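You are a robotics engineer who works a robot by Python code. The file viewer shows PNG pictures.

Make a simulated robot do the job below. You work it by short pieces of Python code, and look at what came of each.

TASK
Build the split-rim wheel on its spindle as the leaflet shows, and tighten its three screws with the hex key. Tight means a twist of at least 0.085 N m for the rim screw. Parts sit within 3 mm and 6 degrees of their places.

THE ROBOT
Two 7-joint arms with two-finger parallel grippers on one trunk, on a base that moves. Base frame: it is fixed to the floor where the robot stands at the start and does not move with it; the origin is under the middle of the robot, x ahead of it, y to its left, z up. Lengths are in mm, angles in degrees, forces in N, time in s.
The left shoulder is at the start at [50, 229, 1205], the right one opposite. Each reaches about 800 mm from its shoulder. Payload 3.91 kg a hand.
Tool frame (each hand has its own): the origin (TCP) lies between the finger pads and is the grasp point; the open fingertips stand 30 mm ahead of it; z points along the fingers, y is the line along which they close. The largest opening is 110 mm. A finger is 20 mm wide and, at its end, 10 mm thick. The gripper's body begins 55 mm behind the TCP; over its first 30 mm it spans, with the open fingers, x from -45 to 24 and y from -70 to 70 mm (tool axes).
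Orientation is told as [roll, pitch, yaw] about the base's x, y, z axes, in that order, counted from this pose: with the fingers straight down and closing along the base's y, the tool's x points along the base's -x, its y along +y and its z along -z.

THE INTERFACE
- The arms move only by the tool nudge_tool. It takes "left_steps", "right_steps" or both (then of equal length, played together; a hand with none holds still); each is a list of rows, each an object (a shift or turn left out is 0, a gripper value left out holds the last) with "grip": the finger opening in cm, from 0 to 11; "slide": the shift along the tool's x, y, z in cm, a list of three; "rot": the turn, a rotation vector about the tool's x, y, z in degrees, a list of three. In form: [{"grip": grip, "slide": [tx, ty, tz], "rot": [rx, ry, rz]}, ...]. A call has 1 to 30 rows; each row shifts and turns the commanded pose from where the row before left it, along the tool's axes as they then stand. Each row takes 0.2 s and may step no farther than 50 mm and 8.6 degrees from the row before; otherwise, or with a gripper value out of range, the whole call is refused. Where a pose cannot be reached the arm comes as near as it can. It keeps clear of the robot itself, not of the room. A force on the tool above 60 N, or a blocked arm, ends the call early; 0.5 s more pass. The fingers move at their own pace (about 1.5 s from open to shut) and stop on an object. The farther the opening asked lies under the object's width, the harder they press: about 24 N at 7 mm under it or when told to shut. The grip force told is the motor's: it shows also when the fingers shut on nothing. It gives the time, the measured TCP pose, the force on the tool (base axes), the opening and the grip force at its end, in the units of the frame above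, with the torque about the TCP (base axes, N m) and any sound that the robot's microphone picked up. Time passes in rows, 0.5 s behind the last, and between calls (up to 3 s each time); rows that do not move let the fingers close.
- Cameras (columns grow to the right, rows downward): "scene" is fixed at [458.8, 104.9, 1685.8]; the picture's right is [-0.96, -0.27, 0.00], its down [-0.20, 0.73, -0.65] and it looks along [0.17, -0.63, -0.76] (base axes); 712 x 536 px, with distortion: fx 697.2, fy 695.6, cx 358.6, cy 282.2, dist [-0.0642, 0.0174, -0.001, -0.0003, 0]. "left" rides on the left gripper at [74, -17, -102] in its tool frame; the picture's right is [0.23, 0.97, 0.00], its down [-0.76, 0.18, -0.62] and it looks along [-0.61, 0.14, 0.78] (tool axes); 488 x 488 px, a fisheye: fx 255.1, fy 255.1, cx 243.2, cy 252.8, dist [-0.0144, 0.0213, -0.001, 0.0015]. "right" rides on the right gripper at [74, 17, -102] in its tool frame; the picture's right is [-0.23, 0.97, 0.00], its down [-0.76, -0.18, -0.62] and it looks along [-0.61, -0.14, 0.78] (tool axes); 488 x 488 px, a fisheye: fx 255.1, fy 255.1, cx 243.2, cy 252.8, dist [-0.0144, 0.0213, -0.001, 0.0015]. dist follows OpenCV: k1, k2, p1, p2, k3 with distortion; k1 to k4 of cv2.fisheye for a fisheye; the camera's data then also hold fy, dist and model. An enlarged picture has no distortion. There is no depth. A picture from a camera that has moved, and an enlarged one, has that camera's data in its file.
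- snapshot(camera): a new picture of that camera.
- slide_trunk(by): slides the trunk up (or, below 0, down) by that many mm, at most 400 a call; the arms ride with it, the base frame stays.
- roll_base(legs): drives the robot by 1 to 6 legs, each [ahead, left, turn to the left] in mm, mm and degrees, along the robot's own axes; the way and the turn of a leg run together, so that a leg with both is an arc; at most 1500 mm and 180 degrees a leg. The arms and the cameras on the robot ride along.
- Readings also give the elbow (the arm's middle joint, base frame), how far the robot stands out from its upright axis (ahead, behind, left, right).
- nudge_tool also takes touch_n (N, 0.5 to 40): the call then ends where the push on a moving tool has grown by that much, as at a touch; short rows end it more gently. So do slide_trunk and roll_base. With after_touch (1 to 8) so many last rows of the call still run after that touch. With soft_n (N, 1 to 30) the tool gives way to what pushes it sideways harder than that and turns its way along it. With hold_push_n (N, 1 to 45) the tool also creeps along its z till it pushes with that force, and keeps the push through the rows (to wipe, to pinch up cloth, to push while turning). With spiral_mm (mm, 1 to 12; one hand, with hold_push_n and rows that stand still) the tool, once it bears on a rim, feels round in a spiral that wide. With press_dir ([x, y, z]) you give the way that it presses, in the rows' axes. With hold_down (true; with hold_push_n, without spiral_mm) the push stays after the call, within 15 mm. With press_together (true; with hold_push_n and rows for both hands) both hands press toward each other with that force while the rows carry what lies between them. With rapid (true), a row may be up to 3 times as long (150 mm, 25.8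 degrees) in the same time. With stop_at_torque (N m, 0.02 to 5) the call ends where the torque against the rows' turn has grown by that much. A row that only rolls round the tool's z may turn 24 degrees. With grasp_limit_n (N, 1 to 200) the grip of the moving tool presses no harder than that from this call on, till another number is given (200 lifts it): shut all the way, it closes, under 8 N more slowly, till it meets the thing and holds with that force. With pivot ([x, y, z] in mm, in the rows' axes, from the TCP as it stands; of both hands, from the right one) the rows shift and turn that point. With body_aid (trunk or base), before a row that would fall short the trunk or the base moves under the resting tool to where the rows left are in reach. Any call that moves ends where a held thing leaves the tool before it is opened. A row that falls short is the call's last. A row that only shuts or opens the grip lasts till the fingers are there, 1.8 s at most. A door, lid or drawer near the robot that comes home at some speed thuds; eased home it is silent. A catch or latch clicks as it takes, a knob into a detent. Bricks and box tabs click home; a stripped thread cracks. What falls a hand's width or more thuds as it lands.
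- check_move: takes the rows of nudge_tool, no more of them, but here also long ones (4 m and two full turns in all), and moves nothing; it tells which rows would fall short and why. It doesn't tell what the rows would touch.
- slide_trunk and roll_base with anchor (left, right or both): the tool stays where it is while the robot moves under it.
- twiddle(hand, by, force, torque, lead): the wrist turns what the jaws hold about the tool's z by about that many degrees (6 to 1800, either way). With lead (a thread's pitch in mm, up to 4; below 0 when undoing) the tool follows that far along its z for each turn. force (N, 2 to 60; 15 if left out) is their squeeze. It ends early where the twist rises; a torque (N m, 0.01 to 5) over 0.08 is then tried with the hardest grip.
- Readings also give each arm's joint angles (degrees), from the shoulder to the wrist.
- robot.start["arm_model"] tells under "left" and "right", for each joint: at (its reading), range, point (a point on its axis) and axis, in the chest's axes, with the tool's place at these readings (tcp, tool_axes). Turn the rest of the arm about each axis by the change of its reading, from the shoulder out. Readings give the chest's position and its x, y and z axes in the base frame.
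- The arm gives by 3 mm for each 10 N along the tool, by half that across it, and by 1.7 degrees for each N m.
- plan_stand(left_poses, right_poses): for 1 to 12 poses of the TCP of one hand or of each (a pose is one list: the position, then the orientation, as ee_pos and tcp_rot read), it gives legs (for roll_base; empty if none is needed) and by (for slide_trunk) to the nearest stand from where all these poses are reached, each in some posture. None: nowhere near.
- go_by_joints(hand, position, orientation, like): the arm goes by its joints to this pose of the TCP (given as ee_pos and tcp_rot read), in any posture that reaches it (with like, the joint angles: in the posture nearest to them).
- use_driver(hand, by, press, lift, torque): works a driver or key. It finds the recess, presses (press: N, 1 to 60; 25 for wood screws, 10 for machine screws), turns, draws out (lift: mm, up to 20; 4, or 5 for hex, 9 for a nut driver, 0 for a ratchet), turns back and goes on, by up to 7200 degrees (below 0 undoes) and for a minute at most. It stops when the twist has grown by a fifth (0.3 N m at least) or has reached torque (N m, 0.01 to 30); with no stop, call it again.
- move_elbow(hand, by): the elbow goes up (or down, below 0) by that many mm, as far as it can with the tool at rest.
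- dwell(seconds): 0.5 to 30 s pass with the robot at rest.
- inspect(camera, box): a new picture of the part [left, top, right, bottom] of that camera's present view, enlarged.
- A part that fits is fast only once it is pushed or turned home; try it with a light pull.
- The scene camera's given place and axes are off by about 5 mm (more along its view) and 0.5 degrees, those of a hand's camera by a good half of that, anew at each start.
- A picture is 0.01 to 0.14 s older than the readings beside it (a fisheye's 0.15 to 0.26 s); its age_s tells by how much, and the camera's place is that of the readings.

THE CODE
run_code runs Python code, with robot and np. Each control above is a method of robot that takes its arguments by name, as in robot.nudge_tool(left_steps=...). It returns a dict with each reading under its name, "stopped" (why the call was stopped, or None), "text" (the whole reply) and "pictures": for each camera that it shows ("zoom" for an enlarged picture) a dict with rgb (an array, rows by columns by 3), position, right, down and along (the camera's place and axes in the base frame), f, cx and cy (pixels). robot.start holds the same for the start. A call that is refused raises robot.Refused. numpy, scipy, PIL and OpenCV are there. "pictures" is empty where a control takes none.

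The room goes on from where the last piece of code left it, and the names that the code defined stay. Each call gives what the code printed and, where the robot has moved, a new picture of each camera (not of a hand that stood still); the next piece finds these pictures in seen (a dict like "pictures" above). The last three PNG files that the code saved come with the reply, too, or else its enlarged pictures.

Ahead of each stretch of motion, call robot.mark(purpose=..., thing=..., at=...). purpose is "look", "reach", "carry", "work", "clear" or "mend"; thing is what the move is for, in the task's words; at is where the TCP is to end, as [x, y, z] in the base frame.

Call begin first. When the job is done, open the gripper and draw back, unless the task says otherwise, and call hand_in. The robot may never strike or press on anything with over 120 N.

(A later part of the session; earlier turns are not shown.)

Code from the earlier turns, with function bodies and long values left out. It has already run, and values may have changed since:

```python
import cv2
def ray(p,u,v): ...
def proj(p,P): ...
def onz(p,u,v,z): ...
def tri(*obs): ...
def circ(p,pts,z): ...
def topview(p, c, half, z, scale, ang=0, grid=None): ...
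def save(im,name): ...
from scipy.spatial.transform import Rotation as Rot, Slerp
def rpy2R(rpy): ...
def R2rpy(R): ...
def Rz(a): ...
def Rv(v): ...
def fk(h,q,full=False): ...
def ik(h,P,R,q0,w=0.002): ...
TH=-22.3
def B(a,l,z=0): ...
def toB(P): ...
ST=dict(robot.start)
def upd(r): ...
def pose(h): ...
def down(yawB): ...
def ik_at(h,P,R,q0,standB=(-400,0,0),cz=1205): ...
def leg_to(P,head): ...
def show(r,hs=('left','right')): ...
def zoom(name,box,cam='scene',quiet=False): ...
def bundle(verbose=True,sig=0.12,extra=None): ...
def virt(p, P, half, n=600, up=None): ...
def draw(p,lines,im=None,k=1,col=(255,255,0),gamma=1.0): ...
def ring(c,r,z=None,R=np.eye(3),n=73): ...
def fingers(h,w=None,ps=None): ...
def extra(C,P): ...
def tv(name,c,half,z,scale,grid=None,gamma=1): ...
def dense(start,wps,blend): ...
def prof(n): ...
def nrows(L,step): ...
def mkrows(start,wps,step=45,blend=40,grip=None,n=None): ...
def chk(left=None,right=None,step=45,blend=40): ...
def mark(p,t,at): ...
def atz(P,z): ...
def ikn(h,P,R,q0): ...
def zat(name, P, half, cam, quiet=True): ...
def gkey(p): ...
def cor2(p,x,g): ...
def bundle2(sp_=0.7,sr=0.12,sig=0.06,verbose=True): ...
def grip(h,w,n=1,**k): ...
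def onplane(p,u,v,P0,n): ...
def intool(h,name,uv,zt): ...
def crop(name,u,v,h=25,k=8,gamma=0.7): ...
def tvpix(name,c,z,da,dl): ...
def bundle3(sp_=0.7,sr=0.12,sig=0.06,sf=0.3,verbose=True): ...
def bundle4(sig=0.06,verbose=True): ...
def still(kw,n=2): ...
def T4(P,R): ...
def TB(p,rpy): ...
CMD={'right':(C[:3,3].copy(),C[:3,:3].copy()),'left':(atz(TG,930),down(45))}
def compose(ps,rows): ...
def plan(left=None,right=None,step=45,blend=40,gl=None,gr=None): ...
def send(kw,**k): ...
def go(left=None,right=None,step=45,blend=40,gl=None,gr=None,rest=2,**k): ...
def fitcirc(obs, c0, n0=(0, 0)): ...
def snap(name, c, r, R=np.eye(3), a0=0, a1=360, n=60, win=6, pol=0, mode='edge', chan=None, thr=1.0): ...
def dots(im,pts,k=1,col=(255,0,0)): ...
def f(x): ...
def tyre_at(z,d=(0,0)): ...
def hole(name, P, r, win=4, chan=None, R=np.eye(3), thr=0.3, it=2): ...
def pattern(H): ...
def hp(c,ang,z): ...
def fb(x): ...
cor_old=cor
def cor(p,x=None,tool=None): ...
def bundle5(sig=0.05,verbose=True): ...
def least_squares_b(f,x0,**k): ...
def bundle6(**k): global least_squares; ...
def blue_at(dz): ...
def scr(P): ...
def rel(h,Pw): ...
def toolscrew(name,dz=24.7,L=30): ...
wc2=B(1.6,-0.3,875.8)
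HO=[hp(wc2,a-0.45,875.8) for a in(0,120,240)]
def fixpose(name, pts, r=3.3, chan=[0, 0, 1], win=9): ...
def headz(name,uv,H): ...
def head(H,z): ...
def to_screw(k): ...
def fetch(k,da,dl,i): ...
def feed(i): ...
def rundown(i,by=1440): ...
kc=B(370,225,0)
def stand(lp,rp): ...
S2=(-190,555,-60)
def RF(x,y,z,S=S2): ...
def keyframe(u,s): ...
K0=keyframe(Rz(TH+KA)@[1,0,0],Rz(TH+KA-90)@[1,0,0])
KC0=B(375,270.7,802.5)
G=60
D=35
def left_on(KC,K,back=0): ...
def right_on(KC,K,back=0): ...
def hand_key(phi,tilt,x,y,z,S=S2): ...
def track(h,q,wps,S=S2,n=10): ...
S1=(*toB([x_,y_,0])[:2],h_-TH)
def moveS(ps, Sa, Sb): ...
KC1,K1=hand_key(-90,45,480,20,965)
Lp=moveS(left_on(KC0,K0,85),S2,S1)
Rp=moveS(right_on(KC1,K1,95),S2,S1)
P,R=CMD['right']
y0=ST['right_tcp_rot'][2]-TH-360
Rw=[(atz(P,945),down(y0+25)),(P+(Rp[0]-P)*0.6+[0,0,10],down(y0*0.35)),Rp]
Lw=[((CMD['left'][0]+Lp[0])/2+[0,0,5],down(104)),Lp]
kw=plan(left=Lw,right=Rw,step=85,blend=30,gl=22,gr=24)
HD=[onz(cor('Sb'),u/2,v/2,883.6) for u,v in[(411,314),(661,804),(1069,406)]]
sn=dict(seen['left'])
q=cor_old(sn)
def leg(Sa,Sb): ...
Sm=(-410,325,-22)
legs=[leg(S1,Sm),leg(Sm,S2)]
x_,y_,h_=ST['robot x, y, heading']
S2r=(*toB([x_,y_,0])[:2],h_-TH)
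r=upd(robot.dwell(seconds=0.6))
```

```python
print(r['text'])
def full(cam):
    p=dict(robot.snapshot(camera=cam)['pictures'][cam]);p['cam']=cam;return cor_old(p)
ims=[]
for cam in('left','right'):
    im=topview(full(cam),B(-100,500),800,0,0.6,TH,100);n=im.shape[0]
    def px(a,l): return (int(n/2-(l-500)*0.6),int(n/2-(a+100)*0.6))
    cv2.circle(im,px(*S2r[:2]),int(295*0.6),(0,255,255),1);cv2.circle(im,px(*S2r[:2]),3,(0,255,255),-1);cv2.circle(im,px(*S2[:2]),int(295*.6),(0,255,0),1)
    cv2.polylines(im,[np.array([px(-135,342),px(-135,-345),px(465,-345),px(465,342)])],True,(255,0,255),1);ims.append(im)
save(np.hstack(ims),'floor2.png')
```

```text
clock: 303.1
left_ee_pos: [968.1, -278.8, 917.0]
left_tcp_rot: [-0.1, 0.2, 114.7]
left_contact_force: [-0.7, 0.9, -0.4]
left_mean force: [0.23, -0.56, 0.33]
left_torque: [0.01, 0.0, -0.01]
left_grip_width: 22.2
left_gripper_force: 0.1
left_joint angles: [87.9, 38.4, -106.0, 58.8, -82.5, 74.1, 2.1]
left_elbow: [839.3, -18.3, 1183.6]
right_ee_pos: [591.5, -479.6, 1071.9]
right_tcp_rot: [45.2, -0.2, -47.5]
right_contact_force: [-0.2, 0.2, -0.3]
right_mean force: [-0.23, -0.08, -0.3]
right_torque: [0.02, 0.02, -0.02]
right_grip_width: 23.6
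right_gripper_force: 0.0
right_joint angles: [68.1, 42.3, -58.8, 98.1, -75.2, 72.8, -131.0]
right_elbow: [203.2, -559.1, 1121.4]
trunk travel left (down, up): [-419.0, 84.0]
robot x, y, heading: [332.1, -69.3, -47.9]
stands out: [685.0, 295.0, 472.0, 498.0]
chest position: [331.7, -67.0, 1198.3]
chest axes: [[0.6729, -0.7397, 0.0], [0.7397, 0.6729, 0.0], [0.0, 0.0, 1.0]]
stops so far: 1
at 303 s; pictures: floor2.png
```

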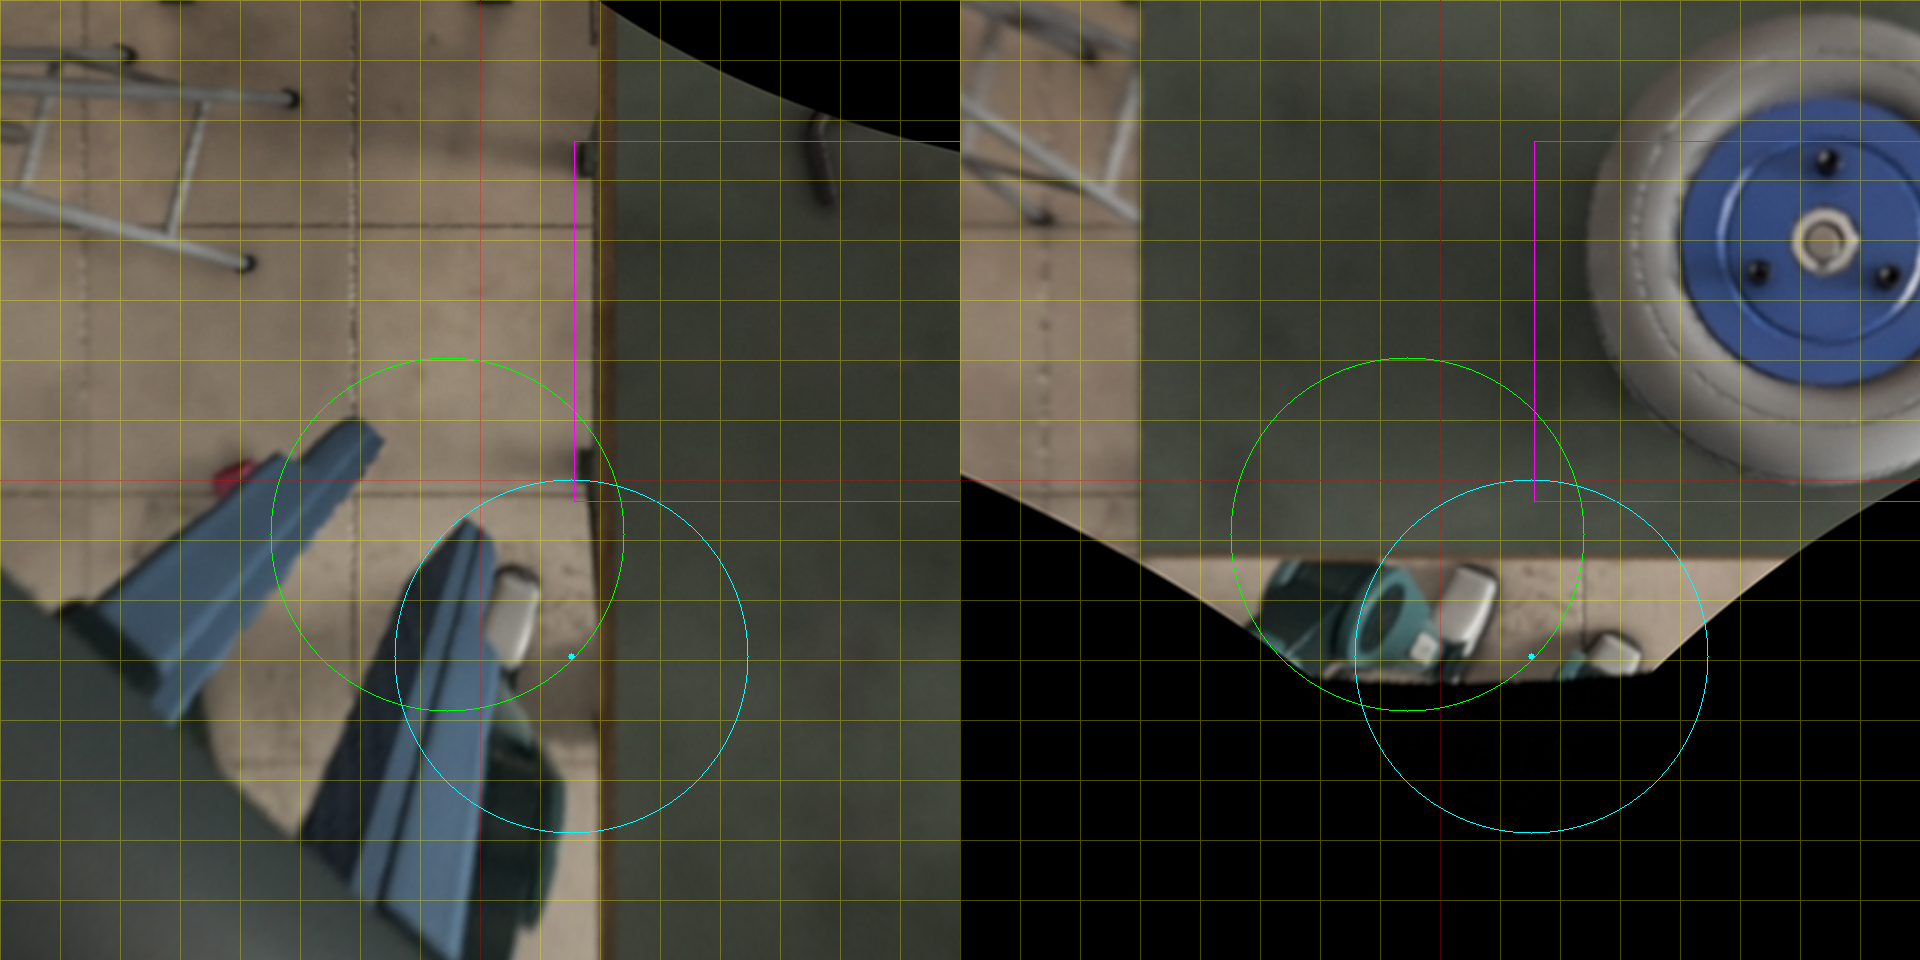

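```python
kp=[[*left_on(KC0,K0)[0],0,0,TH+102.3]]
print(stand(kp,None));print(stand(kp,[[*atz(h,970),0,0,TH-90] for h in HO]))
cz=ST['chest position'][2]
for S2 in[(-335,55,-30),(-330,50,-27),(-340,60,-33)]:
    print(S2)
    KC1,K1=hand_key(-90,45,430,150,975,S2);print('  key corner',toB(KC1),'left',toB(left_on(KC1,K1)[0]))
    ql,e=ik_at('left',*left_on(KC0,K0,85),[85,35,-103,65,-86,72,0],S2)
    track('left',ql,[left_on(KC0,K0,85),left_on(KC0,K0),left_on(KC0,K0,100),(B(220,230,1000),down(170)),left_on(KC1,K1),left_on(KC1,K1,60)],S2)
    qr,e=ik_at('right',*right_on(KC1,K1,90),[83,20,-95,100,-97,84,-120],S2)
    track('right',qr,[right_on(KC1,K1,90),right_on(KC1,K1,89),right_on(KC1,K1),(atz(HO[0],975),down(-30)),(atz(HO[1],970),down(-30))],S2)
```

```text
(array([-356.42,   80.32]), -55.6, -200.0, [[150.0, -225.0, 0.0], [0.0, 0.0, -30.0]])
(array([-356.42,   80.32]), -40.6, -100.0, [[150.0, -225.0, 0.0], [0.0, 0.0, -15.0]])
(-335, 55, -30)
  key corner [  91.18  -66.84 1017.43] left [122.22 -13.07 994.66]
   left [  73.   44. -100.   34.  -79.   68.  -58.] 0.0 elbow [277. 428. -74.]
   left [  85.   52. -101.   49.  -83.   77.  -51.] 0.0 elbow [256. 461. -21.]
   left [  97.   82. -100.  106.  -90.   86.   44.] 0.0 elbow [112. 533.   4.]
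   left [ 86.  63. -99. 107. -55.  51. 116.] 0.0 elbow [207. 496. -14.]
   left [ 90.  69. -96. 106. -51.  60. 114.] 0.0 elbow [180. 511.  -2.]
   right [  79.   29.  -75.  104.  -84.   58. -109.] 0.0 elbow [ 326. -363.  -50.]
   right [  74.   19.  -81.   97.  -92.   52. -108.] 0.0 elbow [ 339. -309.  -80.]
   right [ 88.  -8. -96.  87. -92.  85. -85.] 0.0 elbow [ 354. -164.  -12.]
   right [ 88. -10. -96.  95. -93.  84. -75.] 0.0 elbow [ 352. -158.  -14.]
(-330, 50, -27)
  key corner [ 101.97  -49.37 1017.43] left [130.16   5.95 994.66]
   left [ 73.  39. -99.  31. -79.  68. -60.] 0.0 elbow [292. 407. -78.]
   left [  85.   47. -101.   47.  -83.   78.  -52.] 0.0 elbow [273. 444. -22.]
   left [  97.   78. -101.  105.  -90.   86.   44.] 0.0 elbow [133. 528.   6.]
   left [ 86.  63. -99. 107. -55.  51. 116.] 0.0 elbow [208. 496. -14.]
   left [ 90.  69. -97. 106. -51.  60. 114.] 0.0 elbow [180. 511.  -2.]
   right [  79.   29.  -75.  104.  -84.   58. -109.] 0.0 elbow [ 326. -363.  -50.]
   right [  74.   19.  -81.   97.  -92.   52. -108.] 0.0 elbow [ 339. -309.  -80.]
   right [ 88.  -5. -95.  90. -92.  85. -81.] 0.0 elbow [ 357. -180.  -12.]
   right [ 88.  -7. -96.  98. -93.  84. -71.] 0.0 elbow [ 355. -171.  -14.]
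(-340, 60, -33)
  key corner [  79.22  -83.98 1017.43] left [113.03 -31.91 994.66]
   left [  73.   48. -100.   37.  -78.   67.  -57.] 0.0 elbow [261. 446. -70.]
   left [  85.   56. -101.   51.  -83.   77.  -50.] 0.0 elbow [238. 475. -19.]
   left [ 96.  86. -99. 107. -91.  87.  44.] 0.0 elbow [ 91. 537.   1.]
   left [ 86.  63. -99. 107. -55.  51. 117.] 0.0 elbow [207. 496. -15.]
   left [ 90.  69. -96. 106. -51.  60. 114.] 0.0 elbow [180. 511.  -2.]
   right [  79.   29.  -75.  104.  -84.   58. -109.] 0.0 elbow [ 326. -363.  -50.]
   right [  74.   19.  -81.   97.  -92.   52. -108.] 0.0 elbow [ 339. -309.  -80.]
   right [ 88. -12. -96.  83. -91.  85. -88.] 0.0 elbow [ 350. -148.  -12.]
   right [ 88. -12. -96.  92. -92.  84. -78.] 0.0 elbow [ 349. -144.  -14.]
at 303 s; pictures: scene
```

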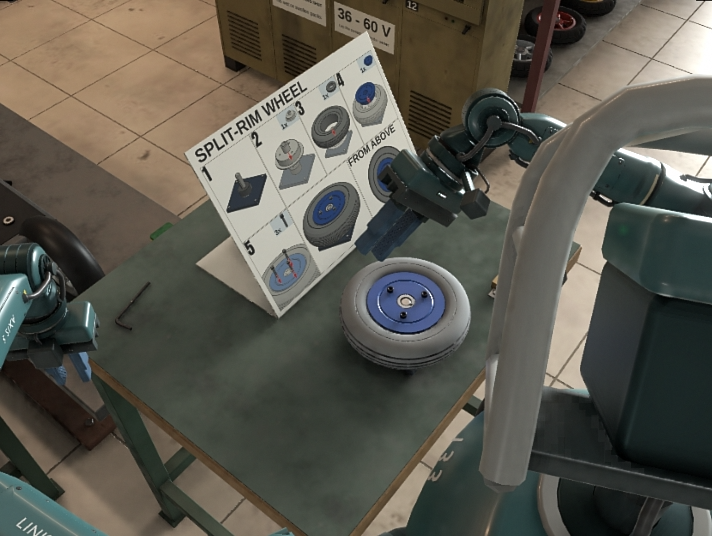

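```python
S2=(-338,58,-32);Sn=S2r
KC1,K1=hand_key(-90,45,405,150,975,S2)
Lp=moveS(left_on(KC0,K0,85),S2,Sn);Rp=moveS(right_on(KC1,K1,95),S2,Sn)
print(toB(Lp[0]),toB(Rp[0]))
CMD['right']=pose('right');CMD['left']=pose('left')
kw=plan(left=[Lp],right=[Rp]);t=robot.check_move(**kw)['text'];print(t)
assert 'every row' in t
mark('mend','hex key',left_on(KC0,K0,85)[0])
r=send(kw)
Sm=(-432,195,-28);legs=[leg(Sn,Sm),leg(Sm,S2)];print(legs)
r=upd(robot.roll_base(legs=legs));show(r);x_,y_,h_=ST['robot x, y, heading'];S2r=(*toB([x_,y_,0])[:2],h_-TH);print(S2r)
r=upd(robot.dwell(seconds=0.6))
zat('Kp',KC0+K0@[45,8,0],62,'left')
```

```text
[309.61 582.07 915.3 ] [ -10.25  212.67 1081.07]
every row is in reach
stopped: None | clock 304.9
left B [310.57 582.84 915.9 ] rpy [0.1, 0.2, 86.5] F [0.1, -0.5, 0.8] T [0.04, -0.02, -0.01] w 22.2 gf 0.0 q [85.0, 53.4, -102.5, 48.6, -80.9, 75.6, -51.4]
right B [ -10.99  212.85 1079.4 ] rpy [45.0, -0.1, -47.9] F [0.0, -1.4, 0.0] T [0.01, 0.01, 0.04] w 23.6 gf 0.0 q [71.3, 29.1, -65.6, 110.5, -90.2, 65.6, -104.1]
left joints allow a turn about the tool's z of: [120.0, -220.0]
right joints allow a turn about the tool's z of: [270.0, -60.0]
stops so far: 1
  meas-cmd [0.95 0.77 0.6 ] [-0.22  0.03  0.1 ]
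  meas-cmd [-0.74  0.18 -1.67] [-0.04 -0.09  0.  ]
[[35.50961890208663, -153.53905655590594, -2.400000000000002], [149.93683501527937, -71.66003202793766, -4.0]]
stopped: None | clock 308.2
left B [385.9  207.56 914.4 ] rpy [0.1, 0.1, 79.9] F [-0.7, 0.2, -0.7] T [0.02, 0.05, 0.03] w 22.2 gf 0.0 q [84.9, 53.4, -102.5, 48.6, -81.0, 75.5, -51.3]
right B [  24.38 -123.48 1078.9 ] rpy [45.0, 0.1, -54.7] F [0.5, -0.2, 0.1] T [0.02, -0.01, 0.0] w 23.6 gf 0.0 q [71.3, 29.1, -65.6, 110.6, -90.2, 65.5, -104.2]
stops so far: 1
(np.float64(-345.20497729698593), np.float64(57.94345217008931), -32.099999999999994)
at 309 s; pictures: scene, right, left, 318_zoom.png
```

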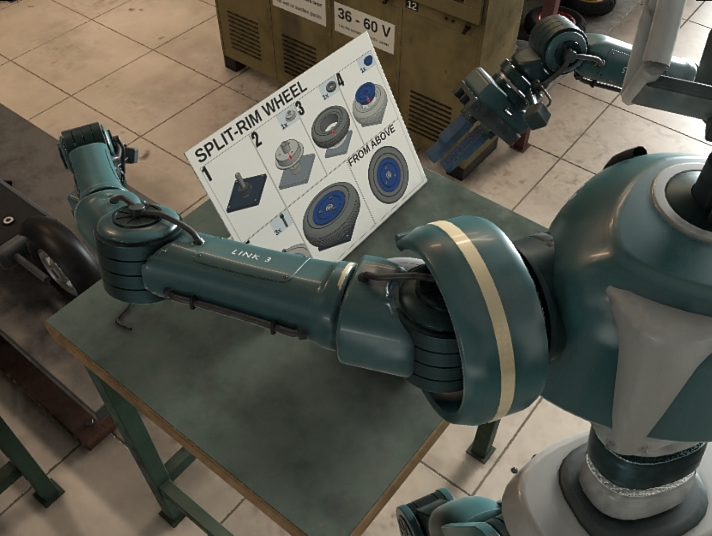

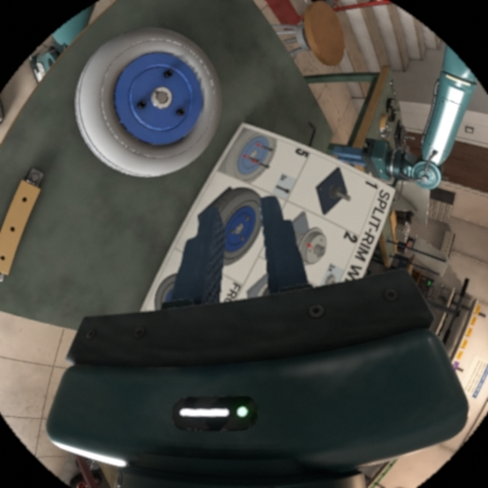

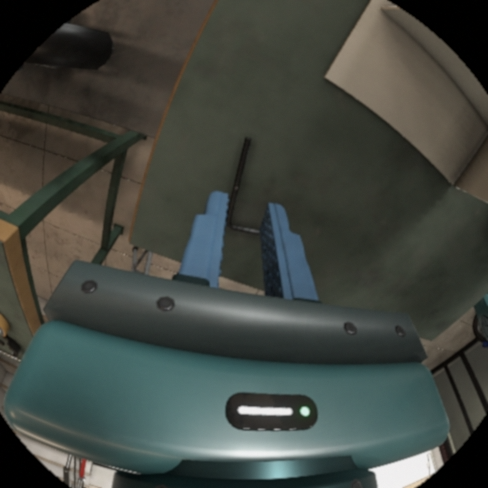

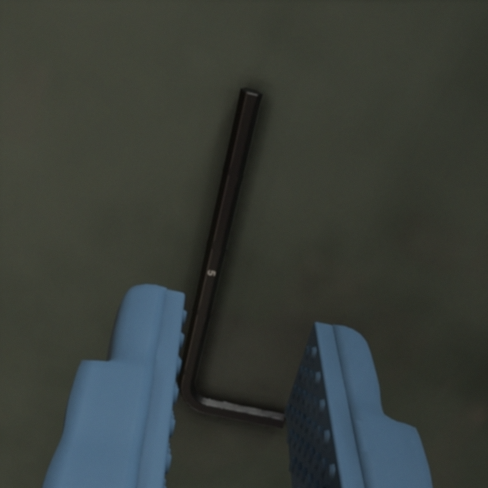

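```python
m,e=tri((cor('Kp'),211,273),(cor('key'),314,221.5));print('mark',toB(m),e)
print(toB(onz(cor('Kp'),211,273,805)),toB(onz(cor('key'),314,221.5,805)))
def keylines(KC,K):
    return [np.array([KC+K@[92,s,n],KC+K@[4,s,n]]) for s,n in[(2.89,0),(-2.89,0),(1.44,-2.5),(-1.44,-2.5)]]+[np.array([KC+K@[u,4,0],KC+K@[u,33,0]]) for u in(-2.89,2.89)]+[np.array([KC+K@[92,-2.89,0],KC+K@[92,2.89,0]]),np.array([KC+K@[-2.89,33,0],KC+K@[2.89,33,0]])]
save(np.hstack([tv('Kp',kc,60,805,7,10,gamma=.5),draw('Kp',keylines(KC0,K0),gamma=.5,k=2)[:840]]),'key1.png')
```

```text
mark [384.36 226.79 805.6 ] [0.05 0.05]
[384.23 226.99 805.  ] [384.89 226.6  805.  ]
at 309 s; pictures: key1.png
```

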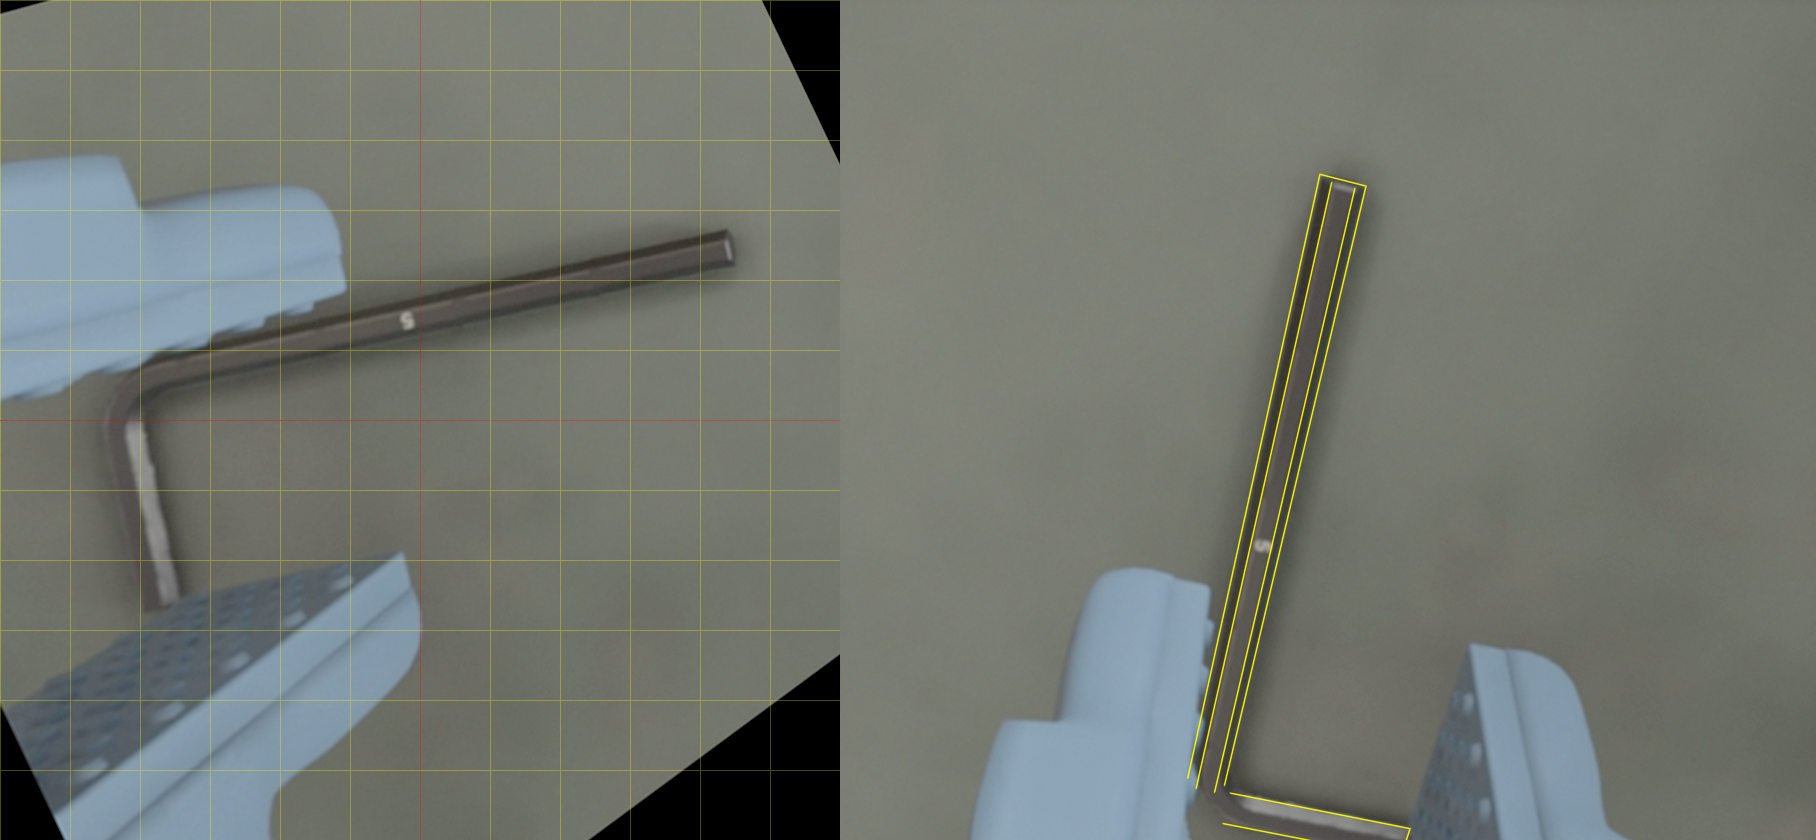

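```python
CMD['left']=pose('left');CMD['right']=pose('right')
gP,gR=left_on(KC0,K0)
mark('reach','hex key',gP)
r=go(left=[(atz(gP,870),gR),(atz(gP,836),gR)],step=22,blend=15,rest=0)
r=send({'left_steps':[{'slide':[0,0,0.12]}]*8},touch_n=2.5)
P,R=pose('left');zat('Kq',P+R@[0,0,28],45,'left')
```

```text
stopped: None | clock 310.5
left B [387.69 212.94 836.  ] rpy [0.1, 0.2, 79.9] F [0.1, 0.3, -0.2] T [-0.01, -0.01, -0.01] w 22.2 gf 0.0 q [74.2, 46.9, -100.8, 36.0, -77.7, 68.2, -57.9]
left joints allow a turn about the tool's z of: [110.0, -230.0]
stops so far: 1
  meas-cmd [-0.09  0.86  0.  ] [-0.22  0.06 -0.1 ]
stopped: stopped in row 7 (left hand): the force on the tool changed by as much as was asked; the commanded pose now lies on the row's line, as far along as the tool got | clock 312.5
left B [388.   214.58 829.7 ] rpy [0.1, 0.1, 79.9] F [0.1, -0.3, 0.5] T [-0.01, 0.05, -0.01] w 22.1 gf 0.1 q [73.3, 46.2, -100.6, 34.8, -77.5, 67.7, -58.5]
left joints allow a turn about the tool's z of: [110.0, -230.0]
stops so far: 1
stopped in row 7 (left hand): the force on the tool changed by as much as was asked; the commanded pose now lies on the row's line, as far along as the tool got
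  meas-cmd [0.21 2.5  3.3 ] [-0.12  0.08 -0.1 ]
  CMD reset
at 312 s; pictures: scene, left, 323_zoom.png
```

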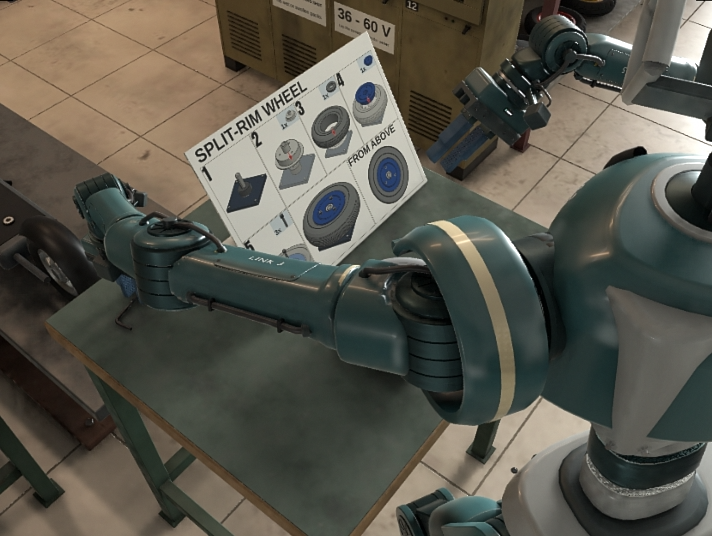

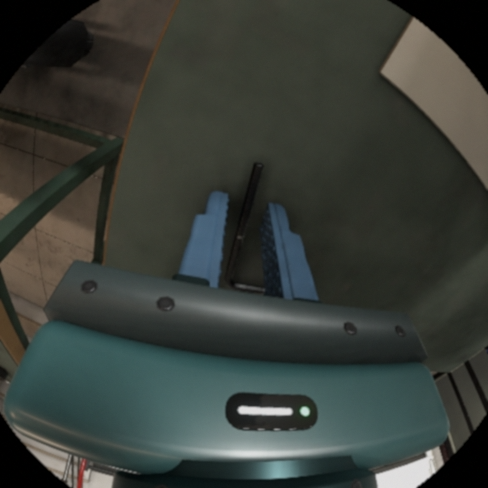

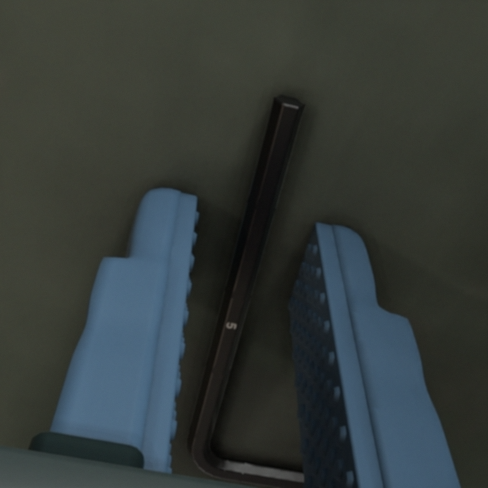

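```python
r=send({'left_steps':[{'slide':[0,0,-0.015]},{'grip':0}]})
P,R=pose('left');zat('Kq2',P+R@[0,0,28],45,'left')
if 3<ST['left_grip_width']<6.5:
    mark('carry','hex key',left_on(KC1,K1)[0])
    r=go(left=[(CMD['left'][0]+[0,0,25],gR)],step=9)
    P,R=pose('left');zat('Kr',P+R@[0,0,28],45,'left');zat('Ks',P+R@[-30,8,28],50,'scene')
    KC=P+R@[-G,0,27.6]
    save(np.hstack([draw('Kq2',[],gamma=.5),draw('Kr',keylines(KC,R),gamma=.5),draw('Ks',keylines(KC,R),gamma=.5)[:488]]),'key1.png')
```

```text
stopped: None | clock 313.4
left B [388.   214.58 829.7 ] rpy [0.1, 0.2, 79.9] F [-0.3, -0.6, -0.2] T [0.02, 0.0, 0.02] w 4.7 gf 23.5 q [73.3, 46.3, -100.5, 34.8, -77.4, 67.6, -58.5]
left joints allow a turn about the tool's z of: [110.0, -230.0]
stops so far: 1
  meas-cmd [-0.   -0.   -0.15] [-0.1  -0.02  0.  ]
stopped: None | clock 314.9
left B [387.61 214.2  855.9 ] rpy [0.1, 0.2, 79.9] F [0.6, 0.9, 0.2] T [0.0, 0.0, -0.01] w 4.7 gf 23.8 q [76.6, 49.1, -100.9, 39.8, -79.0, 69.8, -56.1]
left joints allow a turn about the tool's z of: [110.0, -230.0]
stops so far: 1
  meas-cmd [-0.39 -0.38  1.05] [-0.22  0.06 -0.1 ]
at 315 s; pictures: scene, left, key1.png
```

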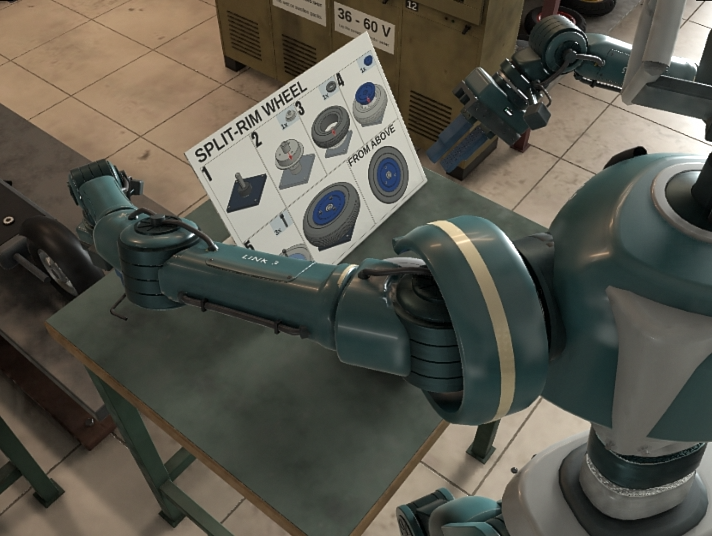

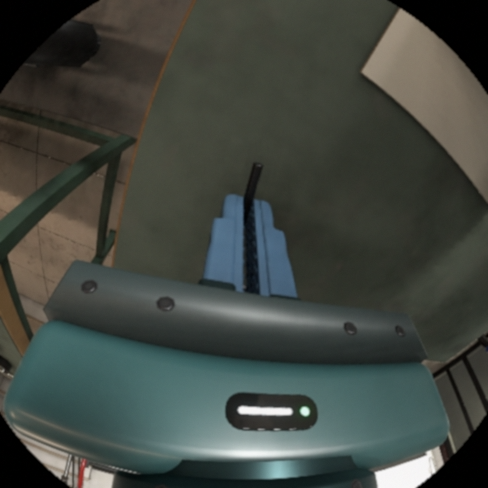

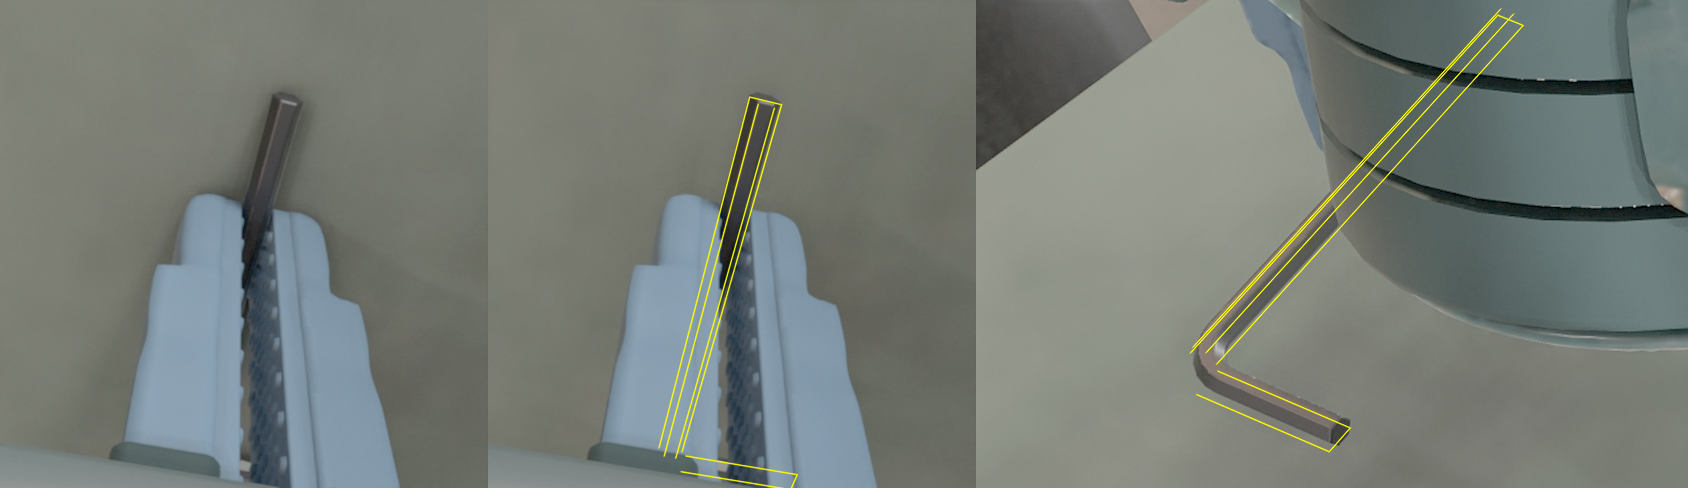

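```python
LH=left_on(KC1,K1)
def mixR(Ra,Rb,t): return Slerp([0,1],Rot.from_matrix([Ra,Rb]))(t).as_matrix()
LPATH=[(B(360,225,930),down(112)),(B(215,235,985),down(165)),(B(115,130,995),mixR(down(238),LH[1],0.35)@Rv([0,0,20]))]
kw=plan(left=LPATH+[LH],step=46,blend=60);print(len(kw['left_steps']));t=robot.check_move(**kw)['text'];print(t)
ps=CMD['left']
for i,w in enumerate(kw['left_steps']):
    ps=compose(ps,[w])
    if i%2: print(toB(ps[0]).round(),'cam',toB(ps[0]+ps[1]@[85,-17,-102]).round(),'bend',toB(ps[0]+ps[1]@[-60,0,28]).round())
```

```text
23
every row is in reach
[373. 220. 895.] cam [415. 144. 997.] bend [355. 277. 867.]
[335. 227. 939.] cam [ 394.  163. 1041.] bend [304. 278. 911.]
[293. 230. 956.] cam [ 366.  184. 1058.] bend [249. 271. 928.]
[250. 233. 972.] cam [ 333.  208. 1074.] bend [197. 261. 944.]
[211. 227. 984.] cam [ 299.  226. 1085.] bend [152. 240. 957.]
[182. 200. 988.] cam [ 273.  227. 1083.] bend [120. 196. 965.]
[154. 171. 991.] cam [ 241.  224. 1078.] bend [ 94. 150. 972.]
[126. 140. 994.] cam [ 202.  218. 1072.] bend [ 72. 104. 980.]
[110.  90. 995.] cam [ 179.  189. 1053.] bend [ 62.  44. 993.]
[101.  28. 995.] cam [ 164.  142. 1025.] bend [  61.  -24. 1008.]
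[ 96.  -8. 995.] cam [ 153.  112. 1009.] bend [  62.  -61. 1016.]
at 315 s; pictures: scene
```

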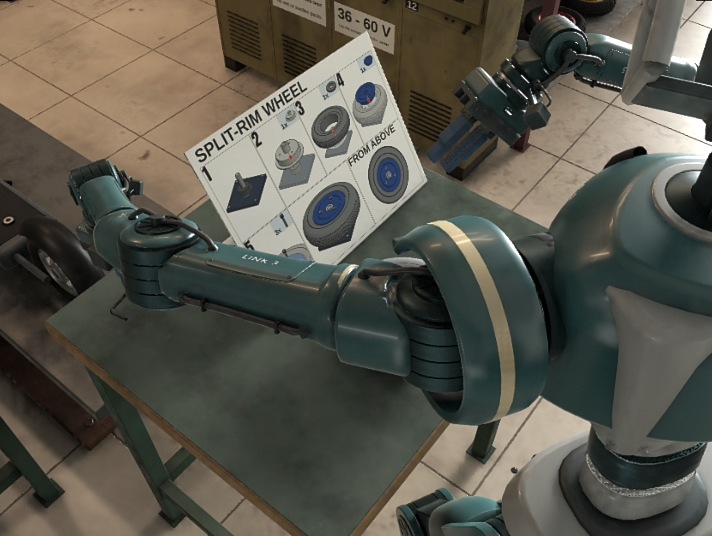

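```python
r=send(still(kw,3))
P,R=pose('left');KC=P+R@[-G,0,27.6];Kc=R.copy()
zat('Ha',KC+Kc@[40,8,0],50,'right');zat('Hb',P+R@[0,0,28],45,'left');zat('Hc',KC+Kc@[30,8,0],70,'scene')
save(np.hstack([draw('Ha',keylines(KC,Kc),gamma=.5,k=2),draw('Hc',keylines(KC,Kc),gamma=.5,k=2)[:976,200:1200]]),'key1.png')
```

```text
stopped: None | clock 320.2
left B [ 94.96 -15.96 994.8 ] rpy [-0.1, -44.5, -144.1] F [0.4, 0.5, 1.0] T [0.04, 0.0, 0.0] w 4.7 gf 23.5 q [85.2, 66.3, -97.3, 112.3, -58.2, 51.0, 120.2]
left joints allow a turn about the tool's z of: [300.0, -70.0]
stops so far: 1
  meas-cmd [-0.41 -3.22  0.14] [ 0.46 -0.2   0.13]
at 320 s; pictures: scene, left, key1.png
```

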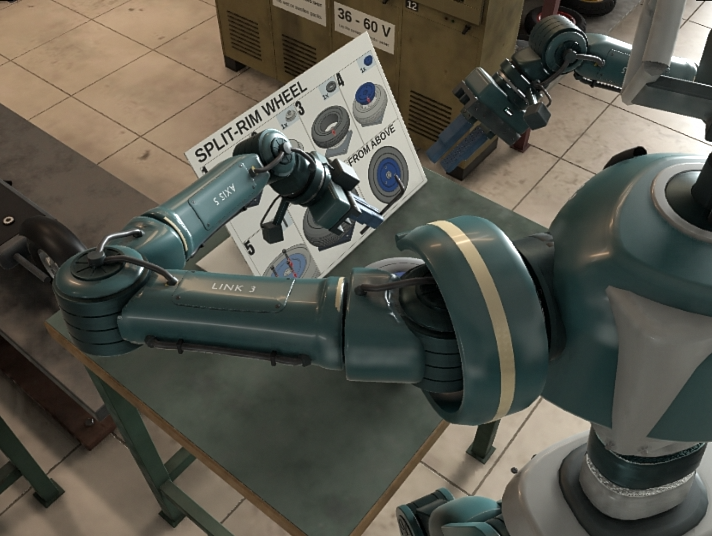

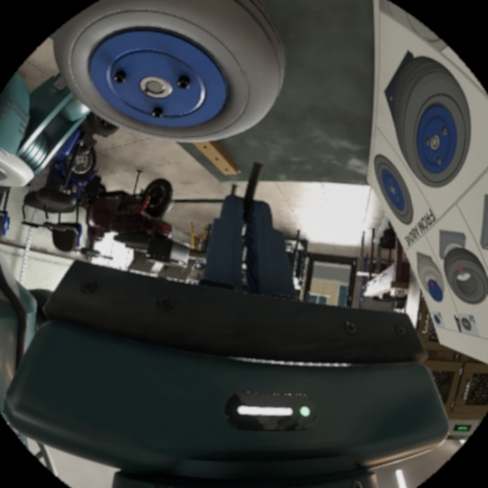

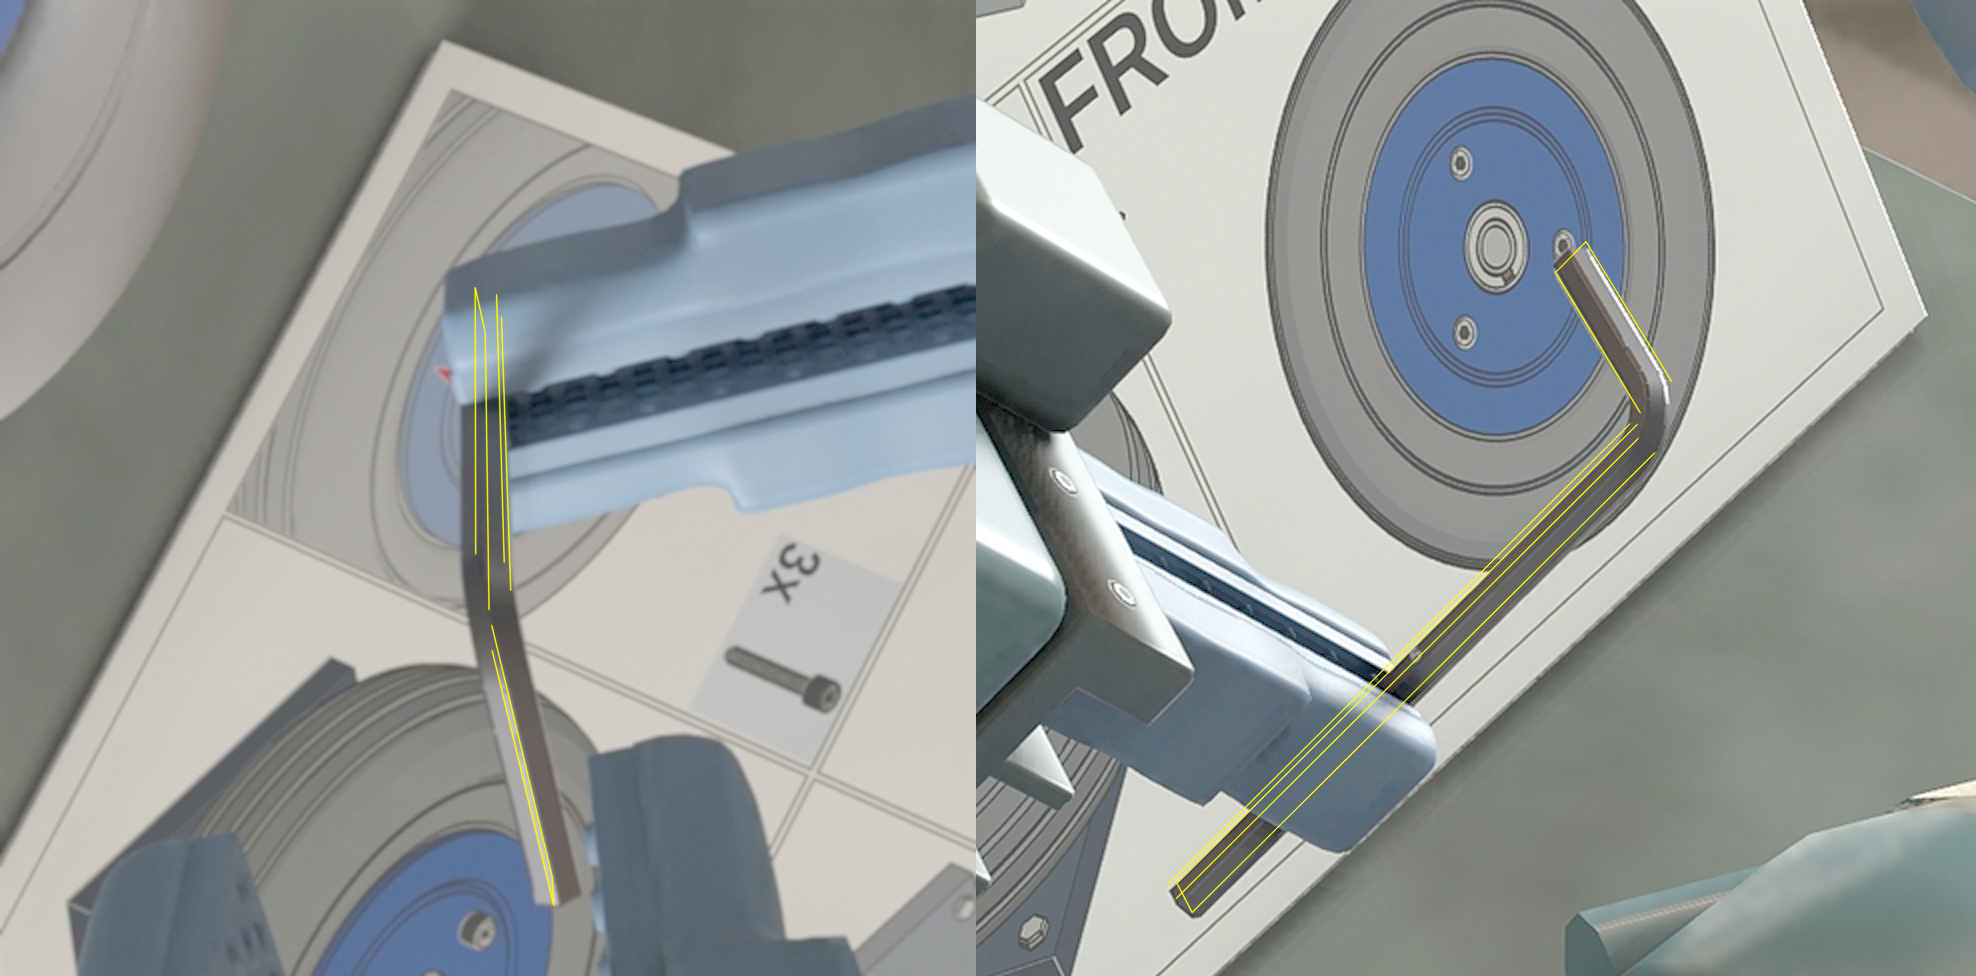

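```python
CMD['right']=pose('right');RH=right_on(KC,Kc)
mark('reach','hex key',RH[0])
r=go(right=[right_on(KC,Kc,50),RH],step=18,blend=15,rest=3)
P,R=pose('right')
def key_in_right(P,R,dx=0,dz=0): return P+R@[dx,0,30-D+dz],np.array([R[:,2],-R[:,0],np.cross(R[:,2],-R[:,0])]).T
k1,k2=key_in_right(P,R)
zat('Hd',P+R@[-5,0,18],36,'right');zat('He',P+R@[0,0,30],60,'scene')
save(np.hstack([draw('Hd',keylines(k1,k2),gamma=.5,k=2),draw('He',keylines(k1,k2)+fingers('right'),gamma=.5,k=2)[:976,200:1200]]),'key1.png')
```

```text
stopped: None | clock 322.7
right B [  63.37  -64.91 1012.7 ] rpy [45.5, -0.2, -54.2] F [0.0, -0.6, 0.2] T [0.0, -0.01, 0.0] w 23.6 gf 0.1 q [66.4, 18.1, -72.6, 101.5, -100.1, 58.8, -104.5]
right joints allow a turn about the tool's z of: [300.0, -60.0]
stops so far: 1
  meas-cmd [-0.68  0.81 -0.96] [-0.14 -0.23 -0.03]
at 323 s; pictures: scene, right, key1.png
```

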